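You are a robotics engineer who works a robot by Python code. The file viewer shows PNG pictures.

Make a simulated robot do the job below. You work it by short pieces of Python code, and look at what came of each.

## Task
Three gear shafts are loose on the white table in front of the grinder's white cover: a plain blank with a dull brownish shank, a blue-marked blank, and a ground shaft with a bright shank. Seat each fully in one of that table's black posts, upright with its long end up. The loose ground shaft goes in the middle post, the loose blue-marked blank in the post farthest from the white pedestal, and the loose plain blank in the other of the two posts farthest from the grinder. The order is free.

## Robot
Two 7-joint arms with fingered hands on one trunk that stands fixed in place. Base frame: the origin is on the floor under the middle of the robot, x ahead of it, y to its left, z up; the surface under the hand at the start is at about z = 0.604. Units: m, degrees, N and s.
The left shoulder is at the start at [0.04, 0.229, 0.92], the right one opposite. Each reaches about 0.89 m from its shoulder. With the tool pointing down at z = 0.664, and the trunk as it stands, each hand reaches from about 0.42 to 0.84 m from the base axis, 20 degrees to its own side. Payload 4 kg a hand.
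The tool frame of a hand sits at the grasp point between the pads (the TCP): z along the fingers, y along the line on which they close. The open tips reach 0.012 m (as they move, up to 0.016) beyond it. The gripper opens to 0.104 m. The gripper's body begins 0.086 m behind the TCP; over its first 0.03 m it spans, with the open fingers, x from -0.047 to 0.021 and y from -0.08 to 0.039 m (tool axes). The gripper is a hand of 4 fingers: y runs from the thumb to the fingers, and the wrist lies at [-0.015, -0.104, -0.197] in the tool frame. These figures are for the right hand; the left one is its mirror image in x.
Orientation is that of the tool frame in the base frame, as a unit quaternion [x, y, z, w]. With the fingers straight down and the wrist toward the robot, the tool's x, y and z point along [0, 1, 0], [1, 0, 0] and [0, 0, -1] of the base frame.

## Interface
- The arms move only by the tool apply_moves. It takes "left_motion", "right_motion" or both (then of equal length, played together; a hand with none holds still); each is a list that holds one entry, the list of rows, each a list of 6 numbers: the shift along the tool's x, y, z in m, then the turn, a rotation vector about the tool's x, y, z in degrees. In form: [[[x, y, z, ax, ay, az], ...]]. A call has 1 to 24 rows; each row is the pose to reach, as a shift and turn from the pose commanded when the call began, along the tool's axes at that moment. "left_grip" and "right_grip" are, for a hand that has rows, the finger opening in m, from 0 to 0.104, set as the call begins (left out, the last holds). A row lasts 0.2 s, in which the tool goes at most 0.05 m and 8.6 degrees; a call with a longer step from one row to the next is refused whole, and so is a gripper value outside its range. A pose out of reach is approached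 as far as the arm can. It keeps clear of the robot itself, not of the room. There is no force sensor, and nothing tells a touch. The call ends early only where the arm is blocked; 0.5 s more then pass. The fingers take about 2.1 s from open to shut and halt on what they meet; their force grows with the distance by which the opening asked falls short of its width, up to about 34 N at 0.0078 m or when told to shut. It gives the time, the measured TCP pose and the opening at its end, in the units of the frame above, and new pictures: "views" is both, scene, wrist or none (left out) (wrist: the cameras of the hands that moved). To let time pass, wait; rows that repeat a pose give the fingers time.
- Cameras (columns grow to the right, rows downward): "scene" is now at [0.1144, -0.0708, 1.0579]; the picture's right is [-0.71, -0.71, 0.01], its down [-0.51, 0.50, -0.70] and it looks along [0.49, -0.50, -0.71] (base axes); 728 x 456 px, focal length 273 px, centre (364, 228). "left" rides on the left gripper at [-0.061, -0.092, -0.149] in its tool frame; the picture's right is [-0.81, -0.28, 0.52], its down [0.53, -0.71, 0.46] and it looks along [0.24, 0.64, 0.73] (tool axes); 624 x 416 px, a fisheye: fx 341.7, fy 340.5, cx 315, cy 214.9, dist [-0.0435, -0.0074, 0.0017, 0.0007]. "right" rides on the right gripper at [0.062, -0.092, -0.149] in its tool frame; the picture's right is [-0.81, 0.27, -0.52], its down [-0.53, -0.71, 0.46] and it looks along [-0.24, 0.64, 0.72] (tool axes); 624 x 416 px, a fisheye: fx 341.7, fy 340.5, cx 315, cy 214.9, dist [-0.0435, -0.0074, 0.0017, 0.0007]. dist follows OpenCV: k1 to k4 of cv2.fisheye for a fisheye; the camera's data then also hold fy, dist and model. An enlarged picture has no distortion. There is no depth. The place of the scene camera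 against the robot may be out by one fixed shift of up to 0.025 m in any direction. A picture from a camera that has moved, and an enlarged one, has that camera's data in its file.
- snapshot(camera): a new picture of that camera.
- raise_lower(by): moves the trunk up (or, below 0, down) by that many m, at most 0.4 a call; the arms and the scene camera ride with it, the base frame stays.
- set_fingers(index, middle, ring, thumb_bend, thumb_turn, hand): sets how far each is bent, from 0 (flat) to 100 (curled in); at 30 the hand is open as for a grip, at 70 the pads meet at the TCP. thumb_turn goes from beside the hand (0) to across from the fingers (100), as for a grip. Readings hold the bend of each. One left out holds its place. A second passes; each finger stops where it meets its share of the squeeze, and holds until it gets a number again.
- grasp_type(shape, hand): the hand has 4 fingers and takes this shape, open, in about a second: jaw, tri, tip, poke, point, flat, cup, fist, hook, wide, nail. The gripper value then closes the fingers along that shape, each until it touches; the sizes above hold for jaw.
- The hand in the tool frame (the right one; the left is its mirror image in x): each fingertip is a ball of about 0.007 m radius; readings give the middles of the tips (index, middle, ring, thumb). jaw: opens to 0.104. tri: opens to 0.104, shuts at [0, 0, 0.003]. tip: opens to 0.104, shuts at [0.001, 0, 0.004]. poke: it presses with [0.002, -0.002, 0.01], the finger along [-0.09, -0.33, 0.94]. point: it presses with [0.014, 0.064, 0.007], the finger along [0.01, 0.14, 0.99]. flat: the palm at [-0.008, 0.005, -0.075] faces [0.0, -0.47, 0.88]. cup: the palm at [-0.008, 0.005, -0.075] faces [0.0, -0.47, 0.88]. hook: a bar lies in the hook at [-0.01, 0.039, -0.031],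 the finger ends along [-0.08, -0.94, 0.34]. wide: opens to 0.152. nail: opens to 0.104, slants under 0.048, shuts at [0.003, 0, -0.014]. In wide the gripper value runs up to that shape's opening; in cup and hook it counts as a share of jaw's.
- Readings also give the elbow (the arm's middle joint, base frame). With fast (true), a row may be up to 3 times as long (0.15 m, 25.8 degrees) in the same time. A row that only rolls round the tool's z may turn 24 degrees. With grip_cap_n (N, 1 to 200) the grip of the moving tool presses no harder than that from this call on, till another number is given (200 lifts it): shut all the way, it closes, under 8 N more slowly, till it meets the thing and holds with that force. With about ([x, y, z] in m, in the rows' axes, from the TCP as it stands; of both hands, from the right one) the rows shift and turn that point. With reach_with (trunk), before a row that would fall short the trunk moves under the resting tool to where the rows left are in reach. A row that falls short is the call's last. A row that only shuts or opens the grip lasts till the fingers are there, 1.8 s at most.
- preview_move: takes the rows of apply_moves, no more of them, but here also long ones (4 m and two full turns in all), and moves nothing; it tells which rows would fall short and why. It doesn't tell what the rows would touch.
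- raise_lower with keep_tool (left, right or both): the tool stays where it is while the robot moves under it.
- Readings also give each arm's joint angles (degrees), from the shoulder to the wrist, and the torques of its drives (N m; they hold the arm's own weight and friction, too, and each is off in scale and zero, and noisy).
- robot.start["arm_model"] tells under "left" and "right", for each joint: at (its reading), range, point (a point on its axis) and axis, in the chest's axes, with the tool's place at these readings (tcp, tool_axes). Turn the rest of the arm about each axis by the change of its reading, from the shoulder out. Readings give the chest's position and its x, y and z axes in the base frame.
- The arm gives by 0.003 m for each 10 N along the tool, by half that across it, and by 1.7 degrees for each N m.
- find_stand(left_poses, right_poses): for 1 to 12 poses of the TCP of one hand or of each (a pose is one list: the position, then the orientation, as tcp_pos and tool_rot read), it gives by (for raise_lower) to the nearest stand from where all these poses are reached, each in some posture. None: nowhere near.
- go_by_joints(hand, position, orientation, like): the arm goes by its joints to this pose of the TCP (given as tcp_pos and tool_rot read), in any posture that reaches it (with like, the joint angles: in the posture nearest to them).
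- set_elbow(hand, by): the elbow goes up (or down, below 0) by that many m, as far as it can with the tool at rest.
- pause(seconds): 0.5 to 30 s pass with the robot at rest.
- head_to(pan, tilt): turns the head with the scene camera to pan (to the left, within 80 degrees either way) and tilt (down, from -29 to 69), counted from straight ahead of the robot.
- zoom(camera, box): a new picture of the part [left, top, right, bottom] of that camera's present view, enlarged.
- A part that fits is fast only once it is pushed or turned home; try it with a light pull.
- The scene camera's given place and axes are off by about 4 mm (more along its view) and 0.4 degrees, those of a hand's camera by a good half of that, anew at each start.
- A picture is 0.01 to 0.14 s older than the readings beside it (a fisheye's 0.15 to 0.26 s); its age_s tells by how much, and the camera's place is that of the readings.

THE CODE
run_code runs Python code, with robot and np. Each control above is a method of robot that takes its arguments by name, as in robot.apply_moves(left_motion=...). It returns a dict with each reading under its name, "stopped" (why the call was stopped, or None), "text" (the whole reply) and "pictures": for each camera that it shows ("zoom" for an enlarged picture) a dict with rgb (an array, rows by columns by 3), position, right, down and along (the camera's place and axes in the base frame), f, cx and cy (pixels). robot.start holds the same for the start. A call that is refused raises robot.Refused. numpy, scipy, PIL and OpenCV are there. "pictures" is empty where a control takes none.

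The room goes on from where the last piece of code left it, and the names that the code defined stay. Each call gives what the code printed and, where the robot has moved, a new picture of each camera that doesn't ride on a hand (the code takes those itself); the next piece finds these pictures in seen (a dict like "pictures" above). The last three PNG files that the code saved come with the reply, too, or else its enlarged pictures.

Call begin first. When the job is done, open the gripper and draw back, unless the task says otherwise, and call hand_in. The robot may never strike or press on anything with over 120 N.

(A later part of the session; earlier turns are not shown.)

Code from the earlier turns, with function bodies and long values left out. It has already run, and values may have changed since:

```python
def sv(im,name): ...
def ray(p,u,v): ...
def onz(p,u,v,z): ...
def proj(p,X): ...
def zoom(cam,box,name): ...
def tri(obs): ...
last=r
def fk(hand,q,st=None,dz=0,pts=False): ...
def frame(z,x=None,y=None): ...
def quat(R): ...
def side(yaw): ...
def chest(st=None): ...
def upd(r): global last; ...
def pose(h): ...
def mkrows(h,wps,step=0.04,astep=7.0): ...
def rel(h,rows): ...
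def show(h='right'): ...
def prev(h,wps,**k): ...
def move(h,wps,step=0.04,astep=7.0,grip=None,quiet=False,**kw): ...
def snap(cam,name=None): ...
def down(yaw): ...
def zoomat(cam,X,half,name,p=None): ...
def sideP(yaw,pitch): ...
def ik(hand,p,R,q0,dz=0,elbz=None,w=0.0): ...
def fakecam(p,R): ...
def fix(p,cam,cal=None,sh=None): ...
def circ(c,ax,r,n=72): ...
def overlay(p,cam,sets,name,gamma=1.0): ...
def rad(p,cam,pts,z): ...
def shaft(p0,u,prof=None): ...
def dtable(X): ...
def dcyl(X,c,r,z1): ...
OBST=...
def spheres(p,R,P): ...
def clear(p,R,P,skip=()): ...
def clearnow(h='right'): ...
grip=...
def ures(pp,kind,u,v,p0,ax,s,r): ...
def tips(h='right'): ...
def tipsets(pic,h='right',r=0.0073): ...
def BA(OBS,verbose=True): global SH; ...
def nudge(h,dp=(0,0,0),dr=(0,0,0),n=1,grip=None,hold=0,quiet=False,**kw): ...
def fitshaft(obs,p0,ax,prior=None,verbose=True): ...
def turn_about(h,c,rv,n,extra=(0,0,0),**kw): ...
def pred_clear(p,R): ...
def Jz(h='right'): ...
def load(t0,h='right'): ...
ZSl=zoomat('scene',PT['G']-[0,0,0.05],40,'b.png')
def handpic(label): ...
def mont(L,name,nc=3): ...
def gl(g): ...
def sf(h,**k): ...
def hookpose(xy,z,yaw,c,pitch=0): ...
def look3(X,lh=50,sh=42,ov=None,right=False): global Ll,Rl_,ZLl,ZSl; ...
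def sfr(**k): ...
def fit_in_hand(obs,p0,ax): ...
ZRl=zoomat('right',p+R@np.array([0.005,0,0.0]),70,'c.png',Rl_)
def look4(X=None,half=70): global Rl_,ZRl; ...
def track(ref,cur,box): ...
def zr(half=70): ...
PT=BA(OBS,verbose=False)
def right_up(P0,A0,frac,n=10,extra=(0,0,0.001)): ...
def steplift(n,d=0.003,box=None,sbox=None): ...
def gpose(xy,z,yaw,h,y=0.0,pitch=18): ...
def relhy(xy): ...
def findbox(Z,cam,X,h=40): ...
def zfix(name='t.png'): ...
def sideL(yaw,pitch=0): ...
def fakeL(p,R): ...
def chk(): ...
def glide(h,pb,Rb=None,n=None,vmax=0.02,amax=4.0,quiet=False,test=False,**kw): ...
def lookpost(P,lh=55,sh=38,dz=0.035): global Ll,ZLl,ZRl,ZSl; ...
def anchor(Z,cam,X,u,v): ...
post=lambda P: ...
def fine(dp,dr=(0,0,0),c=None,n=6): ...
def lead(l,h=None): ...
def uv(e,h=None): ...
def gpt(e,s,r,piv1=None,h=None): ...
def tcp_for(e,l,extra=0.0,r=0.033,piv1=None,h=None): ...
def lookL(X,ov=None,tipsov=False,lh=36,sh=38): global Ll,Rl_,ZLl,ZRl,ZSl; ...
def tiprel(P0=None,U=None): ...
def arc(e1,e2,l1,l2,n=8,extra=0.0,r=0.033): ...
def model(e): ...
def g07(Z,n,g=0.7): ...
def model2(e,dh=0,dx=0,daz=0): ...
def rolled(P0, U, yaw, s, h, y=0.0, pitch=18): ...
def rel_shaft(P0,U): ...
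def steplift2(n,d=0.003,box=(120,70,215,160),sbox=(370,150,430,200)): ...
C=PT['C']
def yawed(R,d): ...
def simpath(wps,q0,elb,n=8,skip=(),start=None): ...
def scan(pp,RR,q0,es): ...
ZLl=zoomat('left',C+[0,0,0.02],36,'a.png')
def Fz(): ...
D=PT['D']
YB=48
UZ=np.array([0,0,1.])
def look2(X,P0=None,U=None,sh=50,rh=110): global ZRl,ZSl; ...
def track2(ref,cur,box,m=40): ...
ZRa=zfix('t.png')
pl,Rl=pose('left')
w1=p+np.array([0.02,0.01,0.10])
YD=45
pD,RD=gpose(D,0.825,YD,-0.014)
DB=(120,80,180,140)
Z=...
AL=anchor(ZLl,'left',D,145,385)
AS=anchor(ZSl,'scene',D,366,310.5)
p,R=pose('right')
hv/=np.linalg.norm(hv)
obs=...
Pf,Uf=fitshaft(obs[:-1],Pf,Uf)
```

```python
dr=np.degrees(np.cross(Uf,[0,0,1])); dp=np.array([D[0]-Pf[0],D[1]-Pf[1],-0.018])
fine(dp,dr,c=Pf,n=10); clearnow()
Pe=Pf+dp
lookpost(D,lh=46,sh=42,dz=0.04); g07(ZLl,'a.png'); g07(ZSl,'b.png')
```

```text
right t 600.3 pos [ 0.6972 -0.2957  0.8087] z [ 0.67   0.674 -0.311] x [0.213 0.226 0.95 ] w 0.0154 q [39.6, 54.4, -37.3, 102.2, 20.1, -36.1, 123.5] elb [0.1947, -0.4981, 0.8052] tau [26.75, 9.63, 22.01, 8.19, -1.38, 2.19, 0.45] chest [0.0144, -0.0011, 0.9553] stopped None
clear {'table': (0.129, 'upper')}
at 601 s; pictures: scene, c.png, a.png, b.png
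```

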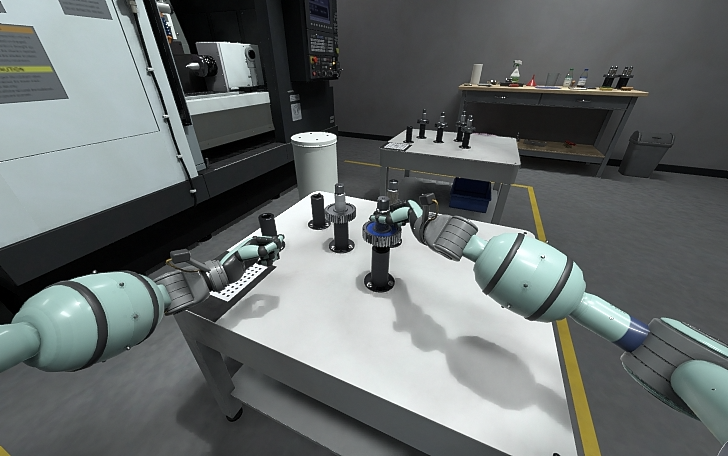

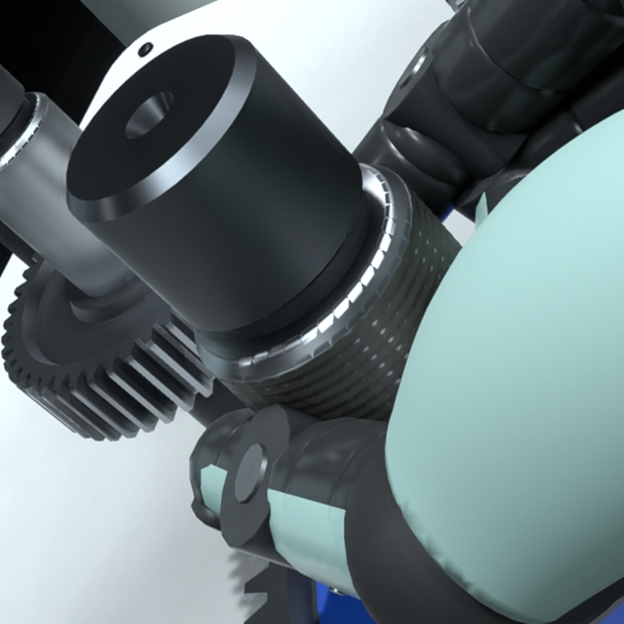

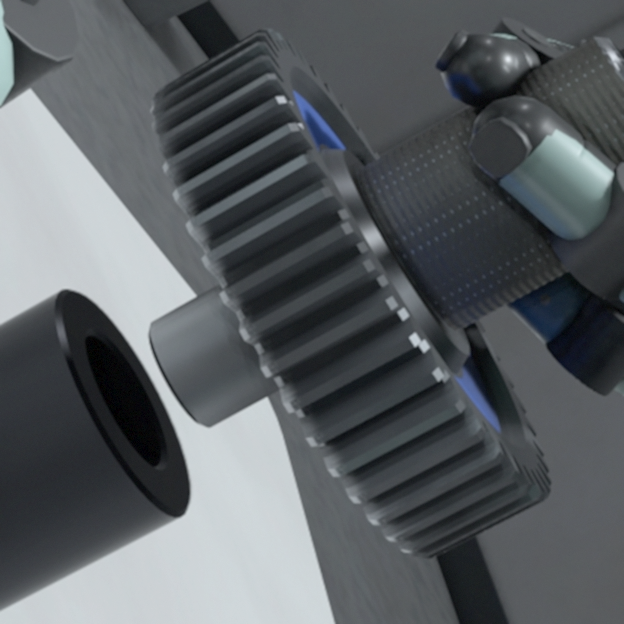

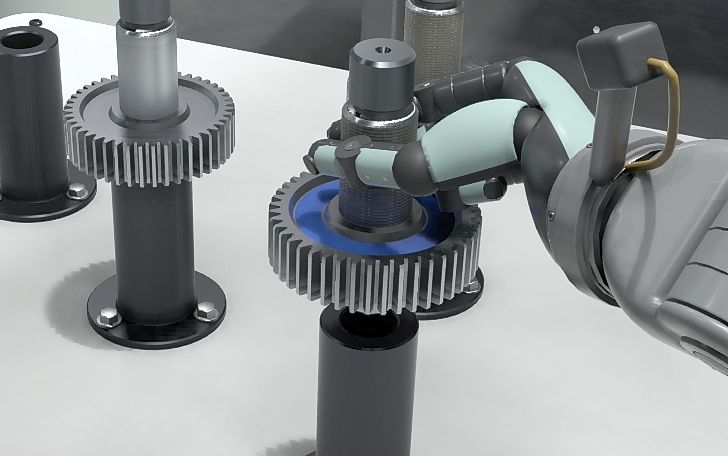

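```python
AL=anchor(ZLl,'left',D,123.5,402); AS=anchor(ZSl,'scene',D,369,321.5)
obs=[(AL,'raw','sil',152,323,0.002,0.011),(AL,'raw','sil',209,426,0.002,0.011),(AL,'raw','sil',212,288,0.02,0.011),(AL,'raw','sil',270,395,0.02,0.011),
(AL,'raw','circ',153,101,0.025,0.0465),(AL,'raw','circ',425,557,0.025,0.0465),(AL,'raw','circ',268,30,0.051,0.0465),(AL,'raw','circ',550,488,0.051,0.0465),(AL,'raw','circ',252,345,0.025,0.0465),
(AL,'raw','sil',400,145,0.06,0.0165),(AL,'raw','sil',490,313,0.06,0.0165),
(AS,'raw','pt',383,49,0.127,0),(AS,'raw','circ',268,213,0.051,0.0465),(AS,'raw','circ',482,219,0.051,0.0465),(AS,'raw','circ',372,315,0.025,0.0465),(AS,'raw','circ',372,265,0.051,0.0465),(AS,'raw','circ',269,258,0.025,0.0465),(AS,'raw','circ',477,268,0.025,0.0465)]
Pf,Uf=fitshaft(obs,Pe,[0,0,1]); print('foot-post',(Pf-D).round(4)); rel_shaft(Pf,Uf)
overlay(AL,'raw',shaft(Pf,Uf)+post(D),'a.png',0.7); overlay(AS,'raw',shaft(Pf,Uf)+post(D),'b.png',0.7)
```

```text
anchor left 0.38
anchor scene 0.04
p0 [ 0.6821 -0.3048  0.7281] axis [ 0.016 -0.014  1.   ] tilt 1.2 res [-0.2 -0.6  0.  -0.2 -0.2 -0.7 -0.6  0.1  1.   0.2 -0.  -0.4  0.2 -1.
 -1.5 -1.7 -0.7 -1.3 -0.5 -1.6]
foot-post [-0.0007  0.0009  0.0115]
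s 0.0805 h -0.0170 y -0.0024 axis in tool [ 0.95   0.027 -0.312]
at 601 s; pictures: a.png, b.png
```

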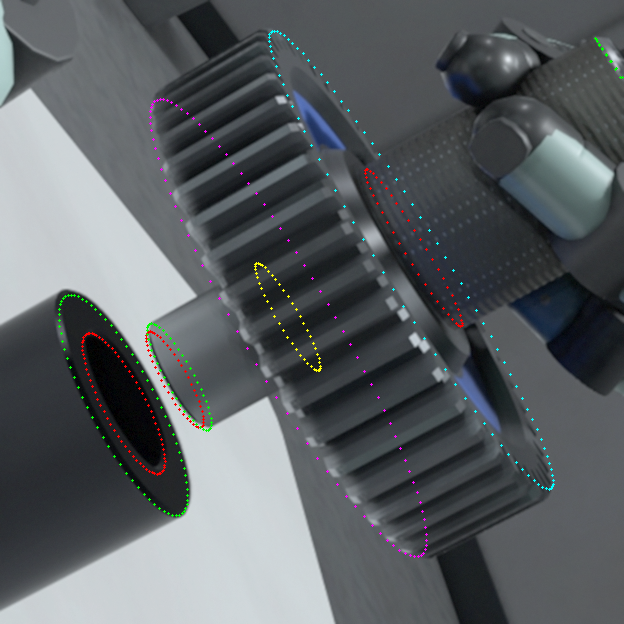

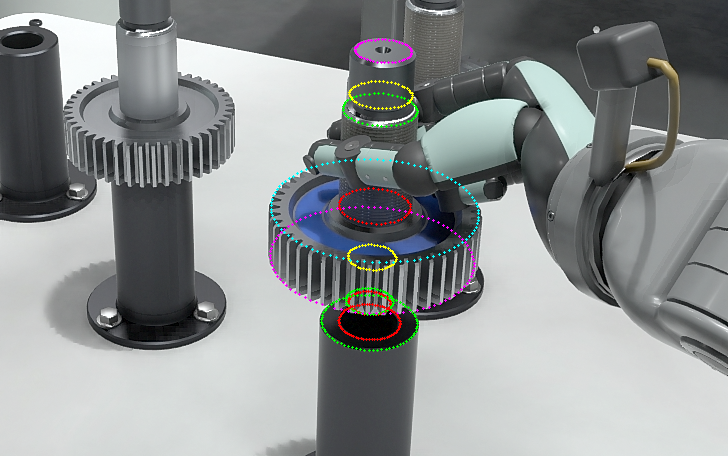

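```python
TAU0=np.array(last['right_joint torques'])
fine((0.0005,-0.0007,-0.016),(0,0,0),n=10); upd(robot.pause(seconds=0.5)); load(TAU0)
ZLl=zoomat('left',D+[0,0,0.025],46,'a.png'); g07(ZLl,'a.png')
if Fz()>-6:
    fine((0,0,-0.014),(0,0,0),n=8); upd(robot.pause(seconds=0.5)); load(TAU0); clearnow()
    if Fz()>-6:
        for i in range(7):
            nudge('right',(0,0,-0.002),n=2,hold=1,quiet=True); upd(robot.pause(seconds=0.5)); f=Fz(); print(last['right_tcp_pos'],round(f,1),last['right_gripper_width'])
            if f<-12: break
    ZL2=zoomat('left',D+[0,0,0.025],46,'b.png'); g07(ZL2,'b.png')
Z=zfix('c.png')
```

```text
right t 603.5 pos [ 0.6982 -0.295   0.7919] z [ 0.671  0.672 -0.314] x [0.217 0.226 0.95 ] w 0.015 q [37.5, 53.5, -36.6, 101.1, 18.4, -34.5, 123.6] elb [0.1939, -0.4957, 0.7977] tau [27.52, 10.51, 22.02, 8.11, -1.39, 2.23, 0.58] chest [0.0142, -0.0011, 0.9556] stopped None
dtau [ 0.37  1.46 -0.18  1.25  0.18 -0.07  0.09] Jz [ 0.643  0.053  0.493  0.253 -0.053  0.158  0.036] Fz 0.7
right t 605.9 pos [ 0.6978 -0.2983  0.7768] z [ 0.674  0.671 -0.31 ] x [0.208 0.23  0.951] w 0.015 q [36.0, 52.8, -36.5, 100.1, 15.8, -32.8, 124.6] elb [0.1901, -0.4916, 0.7906] tau [27.06, 9.95, 22.0, 9.12, -1.3, 2.15, 0.48] chest [0.0143, -0.001, 0.9548] stopped None
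dtau [-0.26  0.95 -0.28  1.07  0.16 -0.1   0.  ] Jz [ 0.643  0.055  0.488  0.264 -0.051  0.155  0.037] Fz 0.0
clear {'table': (0.114, 'upper'), 'D': (0.056, 'hand')}
[0.6977, -0.2965, 0.7761] 0.1 0.015
[0.6969, -0.2967, 0.7743] -0.2 0.0152
[0.6974, -0.2967, 0.7727] 0.3 0.0152
[0.6988, -0.2965, 0.7704] -7.0 0.015
[0.6987, -0.2965, 0.7703] -12.8 0.0151
at 613 s; pictures: scene, a.png, b.png, c.png
```

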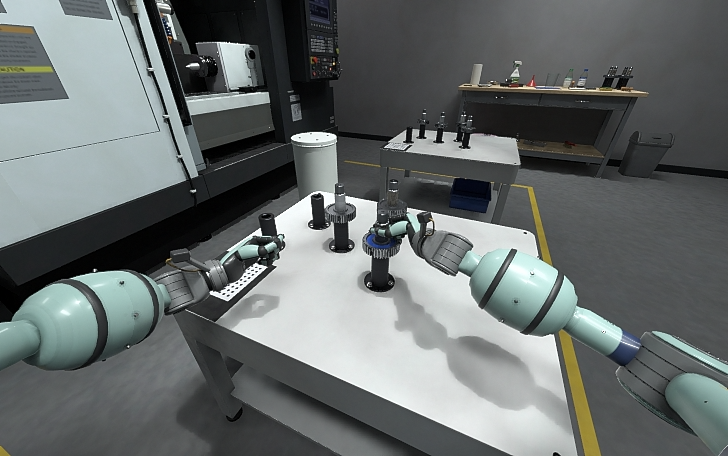

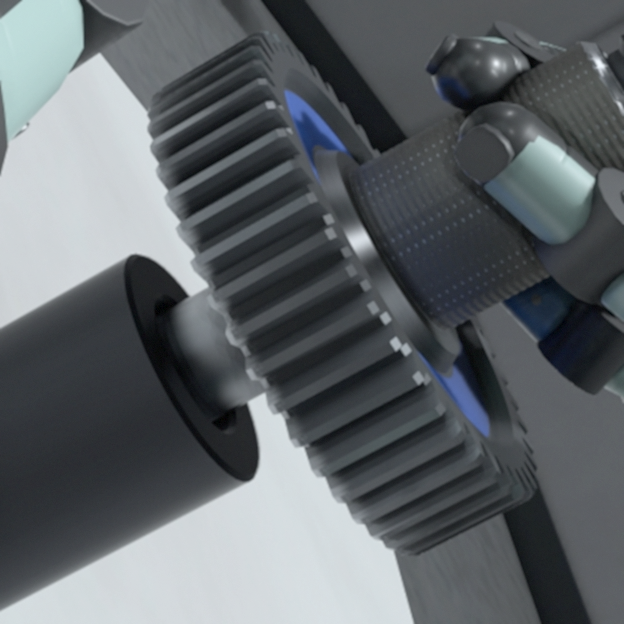

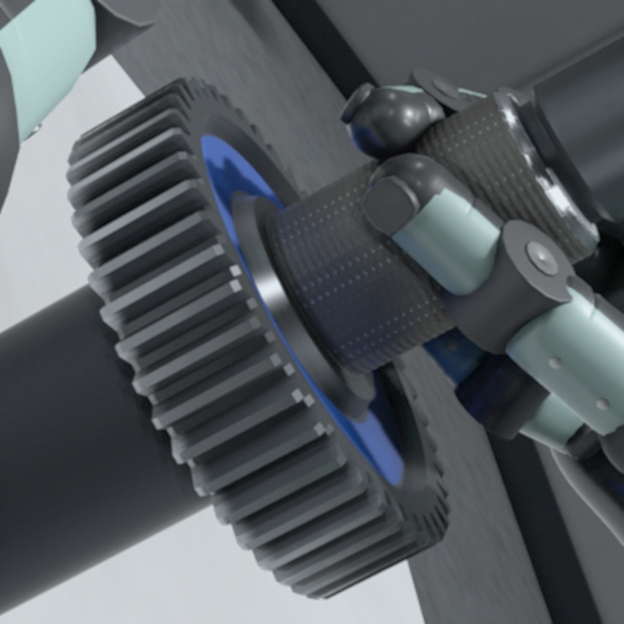

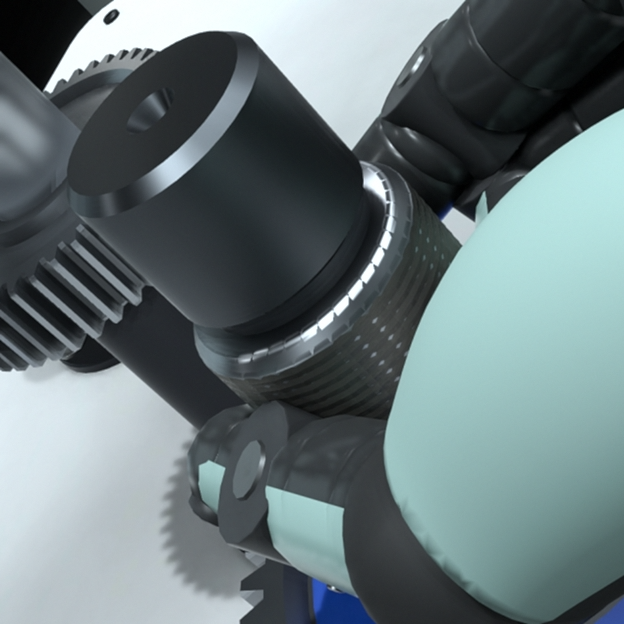

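```python
sfr(index=58,thumb_bend=54); sfr(index=42,thumb_bend=40)
p,R=pose('right'); hv=R[:,2]*[1,1,0]; hv/=np.linalg.norm(hv); print(p)
p2=p-0.05*hv+[0,0,0.022]; print(pred_clear(p2,R))
glide('right',p2,R,vmax=0.008); clearnow()
OBST['D']=[(D,0.024,0.717),(D,0.047,0.745),(D,0.017,0.82)]
p3=p2-0.06*hv+[0,0,0.05]; glide('right',p3,R,vmax=0.02); clearnow()
lookpost(D,lh=60,sh=50,dz=0.03); g07(ZLl,'a.png'); g07(ZSl,'b.png'); snap('right','c.png')
```

```text
{'index': 58, 'thumb_bend': 54} [59.0, 100.0, 100.0, 55.0, 100.0] [[-0.0001, 0.0227, 0.0014], [-0.0089, -0.0006, -0.06], [-0.0252, -0.0036, -0.0658], [0.0004, -0.0238, 0.0015]] [15.87, 8.97, 10.13, 4.71, -0.29, 0.58, -0.09]
{'index': 42, 'thumb_bend': 40} [42.0, 100.0, 100.0, 41.0, 100.0] [[0.0055, 0.043, 0.0036], [-0.0089, -0.0006, -0.06], [-0.0252, -0.0036, -0.0658], [-0.003, -0.0472, 0.0031]] [16.05, 9.14, 10.1, 4.65, -0.3, 0.58, -0.11]
[ 0.696  -0.2971  0.7696]
{'table': (0.133, 'upper')}
right t 619.1 pos [ 0.6613 -0.3321  0.7885] z [ 0.675  0.67  -0.311] x [0.211 0.228 0.95 ] w 0.075 q [30.9, 61.9, -33.8, 105.7, 17.7, -30.3, 128.9] elb [0.157, -0.5252, 0.8167] tau [13.82, 10.91, 11.25, 2.9, -0.38, 0.54, -0.15] chest [0.0135, -0.0, 0.9561] stopped None
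clear {'table': (0.157, 'fore')}
right t 620.8 pos [ 0.6188 -0.3743  0.842 ] z [ 0.674  0.671 -0.31 ] x [0.212 0.227 0.951] w 0.075 q [26.4, 76.5, -28.8, 112.5, 25.1, -27.2, 133.3] elb [0.1037, -0.5618, 0.8813] tau [12.36, 13.53, 12.03, 1.88, -0.31, 0.33, -0.17] chest [0.0134, -0.0, 0.9561] stopped None
clear {'table': (0.215, 'fore')}
at 621 s; pictures: scene, a.png, b.png, c.png
```

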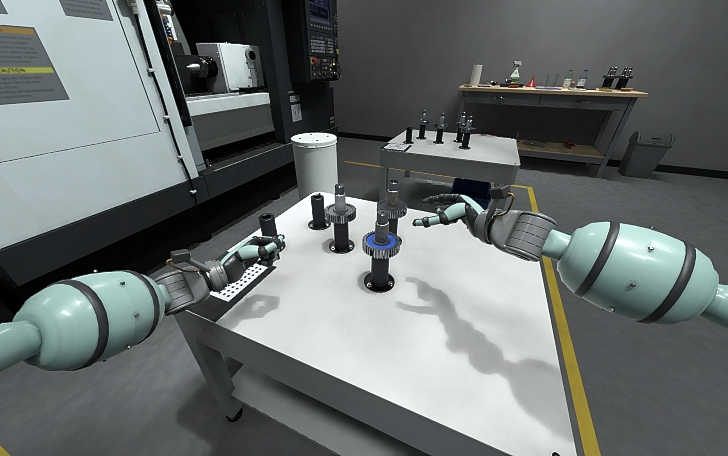

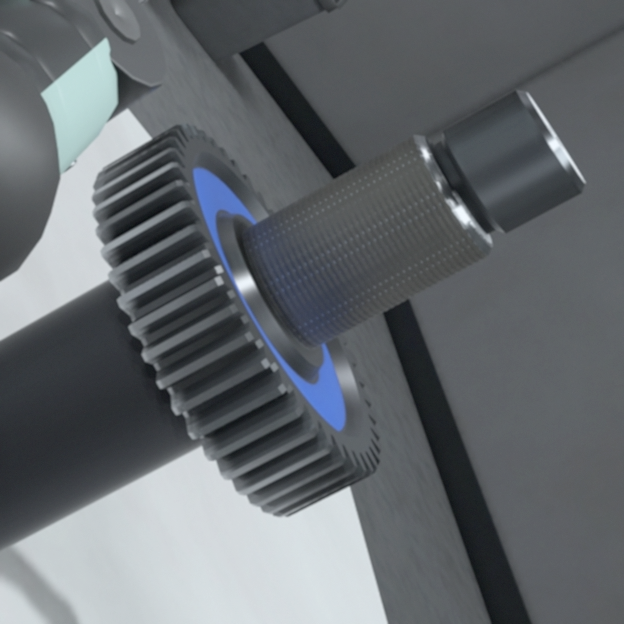

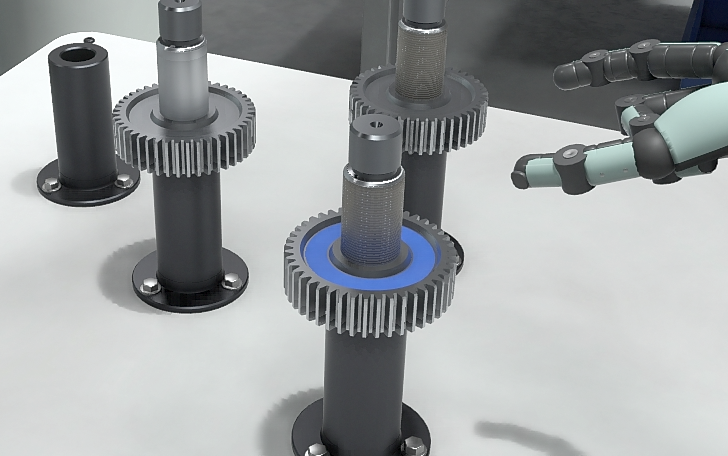

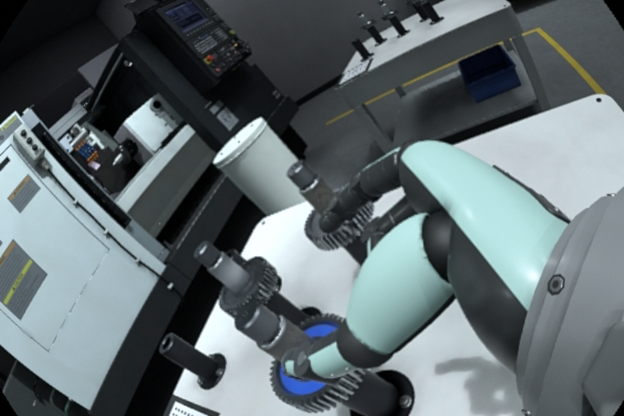

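```python
p,R=pose('right'); glide('right',np.array([0.50,-0.47,0.90]),R,vmax=0.04,quiet=True); clearnow()
upd(robot.grasp_type(shape='jaw',hand='right')); grip('right',0.09,1)
M=PT['M']
pl,Rl=np.array([0.64,0.0,0.74]),sideL(-62,0)
F=fakeL(pl,Rl); print(np.array(F['position']).round(3),proj(F,np.array([M,C,D])).round())
t=prev('left',[(pl+[0,0,0.02],sideL(-85,0)),(pl,Rl)])
if 'every row' in t: move('left',[(pl+[0,0,0.02],sideL(-85,0)),(pl,Rl)],step=0.02,astep=5)
upd(robot.pause(seconds=1.0))
ov=sum([shaft(P-[0,0,0.025],UZ) for P in (M,C,D)],[])
S=zoomat('scene',(M+C+D)/3+[0,0,0.0],55,'b.png'); overlay(S,'scene',ov,'b.png',0.8)
L=snap('left','a.png')
```

```text
clear {'table': (0.276, 'hand')}
w 0.09 [36.0, 35.0, 35.0, 36.0, 98.0] [[0.006, 0.0498, 0.0056], [-0.0112, 0.052, 0.0043], [-0.0271, 0.0519, 0.0003], [0.0002, -0.0507, 0.004]] None
[0.489 0.089 0.802] [[403. 304.]
 [444. 364.]
 [447. 422.]]
preview: every row is in reach
left fingertips at the last pose, as now bent (base frame): [[0.61, 0.047, 0.745], [0.609, 0.047, 0.73], [0.603, 0.05, 0.714], [0.648, 0.026, 0.759]]
left t 628.6 pos [ 6.430e-01 -7.000e-04  7.393e-01] z [ 0.474 -0.88   0.006] x [ 0.004 -0.004 -1.   ] w 0.0 q [61.0, 33.8, -90.2, 98.4, 139.2, 44.6, 18.3] elb [0.3064, 0.393, 0.8101] tau [19.81, 0.65, 4.89, 2.78, -0.83, 0.11, -0.2] chest [0.0132, -0.0001, 0.9563] stopped None
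  err [ 0.003  -0.0007 -0.0007] 0.45
at 630 s; pictures: scene, b.png, a.png
```

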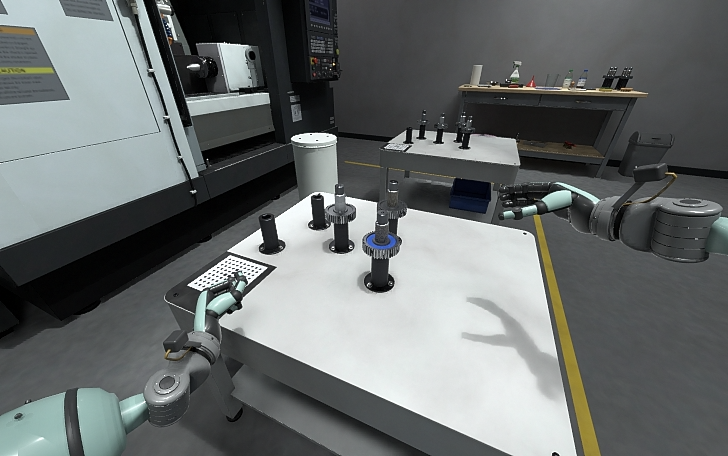

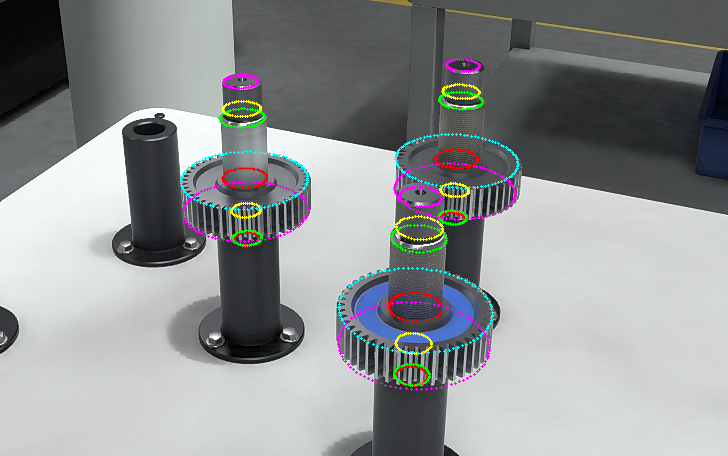

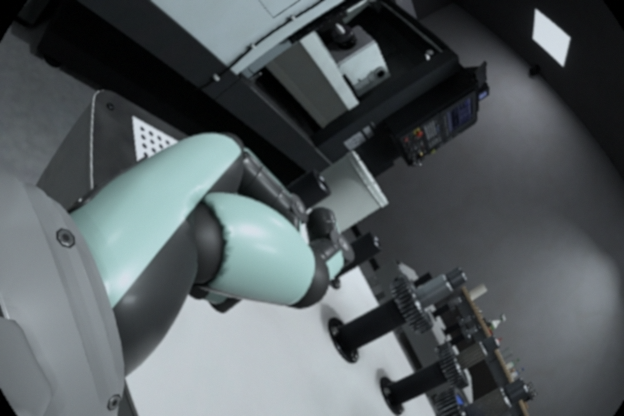

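```python
pl,Rl=np.array([0.52,0.10,0.657]),sideL(-75,0)
F=fakeL(pl,Rl); print(np.array(F['position']).round(3),proj(F,np.array([M,C,D])).round())
wps=[(np.array([0.52,0.10,0.75]),Rl),(pl,Rl)]
t=prev('left',wps)
if 'every row' in t: move('left',wps,step=0.02,astep=5)
upd(robot.pause(seconds=1.0)); L=snap('left')
ims=[]
for P in (M,C,D):
    Z=zoomat('left',P+[0,0,0.025],35,'t.png',L); ims.append((255*(Z['rgb']/255.)**0.6).astype(np.uint8))
for im,n in zip(ims,('a.png','b.png','c.png')): sv(im,n)
```

```text
[0.392 0.22  0.719] [[420. 225.]
 [449. 274.]
 [468. 311.]]
preview: every row is in reach
left fingertips at the last pose, as now bent (base frame): [[0.5, 0.154, 0.663], [0.498, 0.154, 0.648], [0.493, 0.159, 0.632], [0.531, 0.124, 0.677]]
left t 632.7 pos [0.5193 0.101  0.6567] z [ 0.26  -0.966  0.   ] x [ 0.  0. -1.] w 0.0 q [45.5, 54.8, -89.4, 106.4, 95.8, 33.5, 51.5] elb [0.199, 0.4955, 0.7992] tau [14.23, 5.15, 3.91, 3.36, -0.71, 0.52, -0.07] chest [0.0134, 0.0, 0.9555] stopped None
  err [-0.0007  0.001  -0.0003] 0.06
at 634 s; pictures: scene, a.png, b.png, c.png
```

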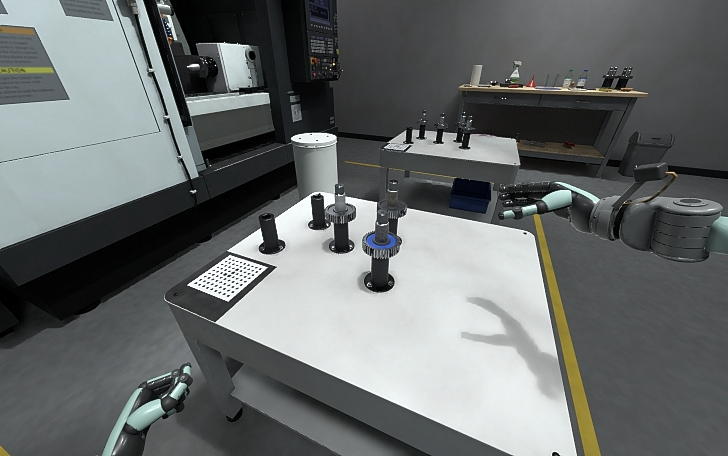

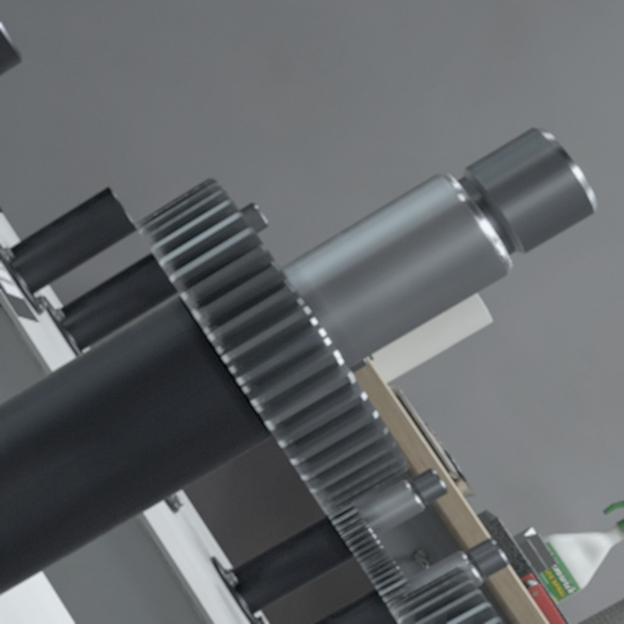

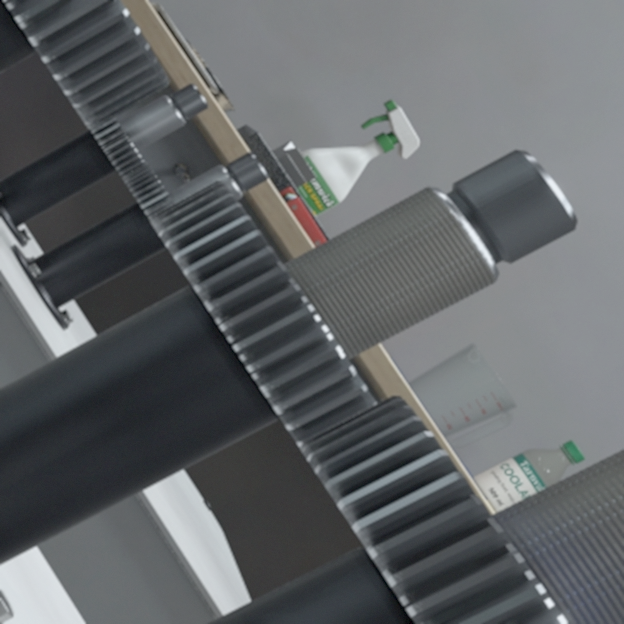

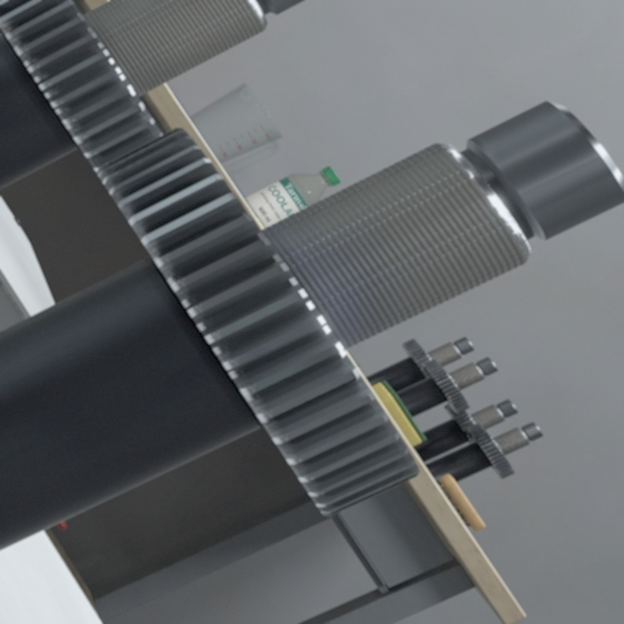

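```python
pl,Rl=pose('left'); move('left',[(np.array([0.48,0.16,0.82]),Rl)],step=0.03,quiet=True)
upd(robot.grasp_type(shape='jaw',hand='left')); grip('left',0.09,1)
upd(robot.pause(seconds=2.0))
S=zoomat('scene',(M+C+D)/3,75,'a.png'); show('left'); show('right')
```

```text
w 0.091 [36.0, 36.0, 35.0, 35.0, 98.0] [[-0.0058, 0.0511, 0.0047], [0.0118, 0.0506, 0.0046], [0.0274, 0.0531, -0.001], [0.0008, -0.0467, 0.0043]] None
left t 639.9 pos [0.4815 0.1584 0.8193] z [ 0.26  -0.966 -0.001] x [-0.004 -0.001 -1.   ] w 0.091 q [55.1, 77.4, -82.0, 131.5, 119.6, 23.5, 38.9] elb [0.1282, 0.5608, 0.8977] tau [11.89, 6.06, 3.91, 2.78, -0.66, 0.45, -0.11] chest [0.0133, 0.0, 0.9555] stopped None
right t 639.9 pos [ 0.4989 -0.4703  0.9006] z [ 0.676  0.667 -0.313] x [0.216 0.226 0.95 ] w 0.0906 q [54.1, 110.8, -65.0, 119.9, 1.6, -4.7, 174.1] elb [-0.0293, -0.562, 1.0203] tau [4.34, 10.28, 11.68, -1.42, -0.09, -0.04, -0.18] chest [0.0133, 0.0, 0.9555] stopped None
at 640 s; pictures: scene, a.png
```

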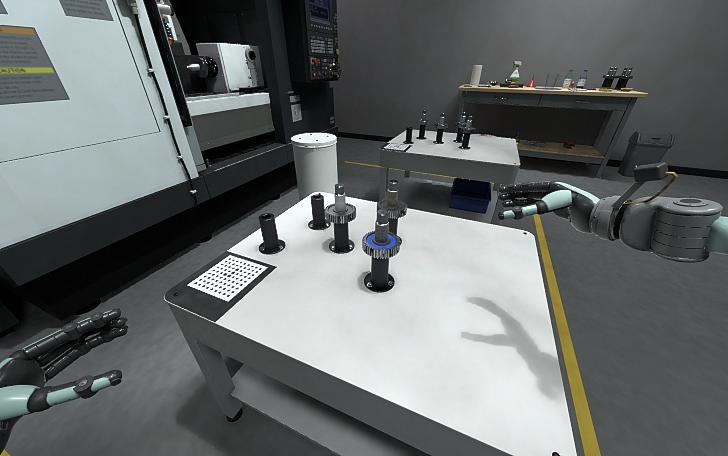

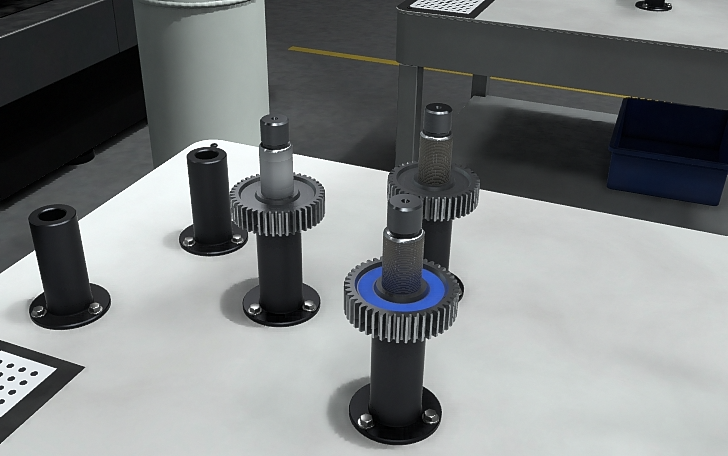

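Request:
hand_in()

```text
Handed in.
```

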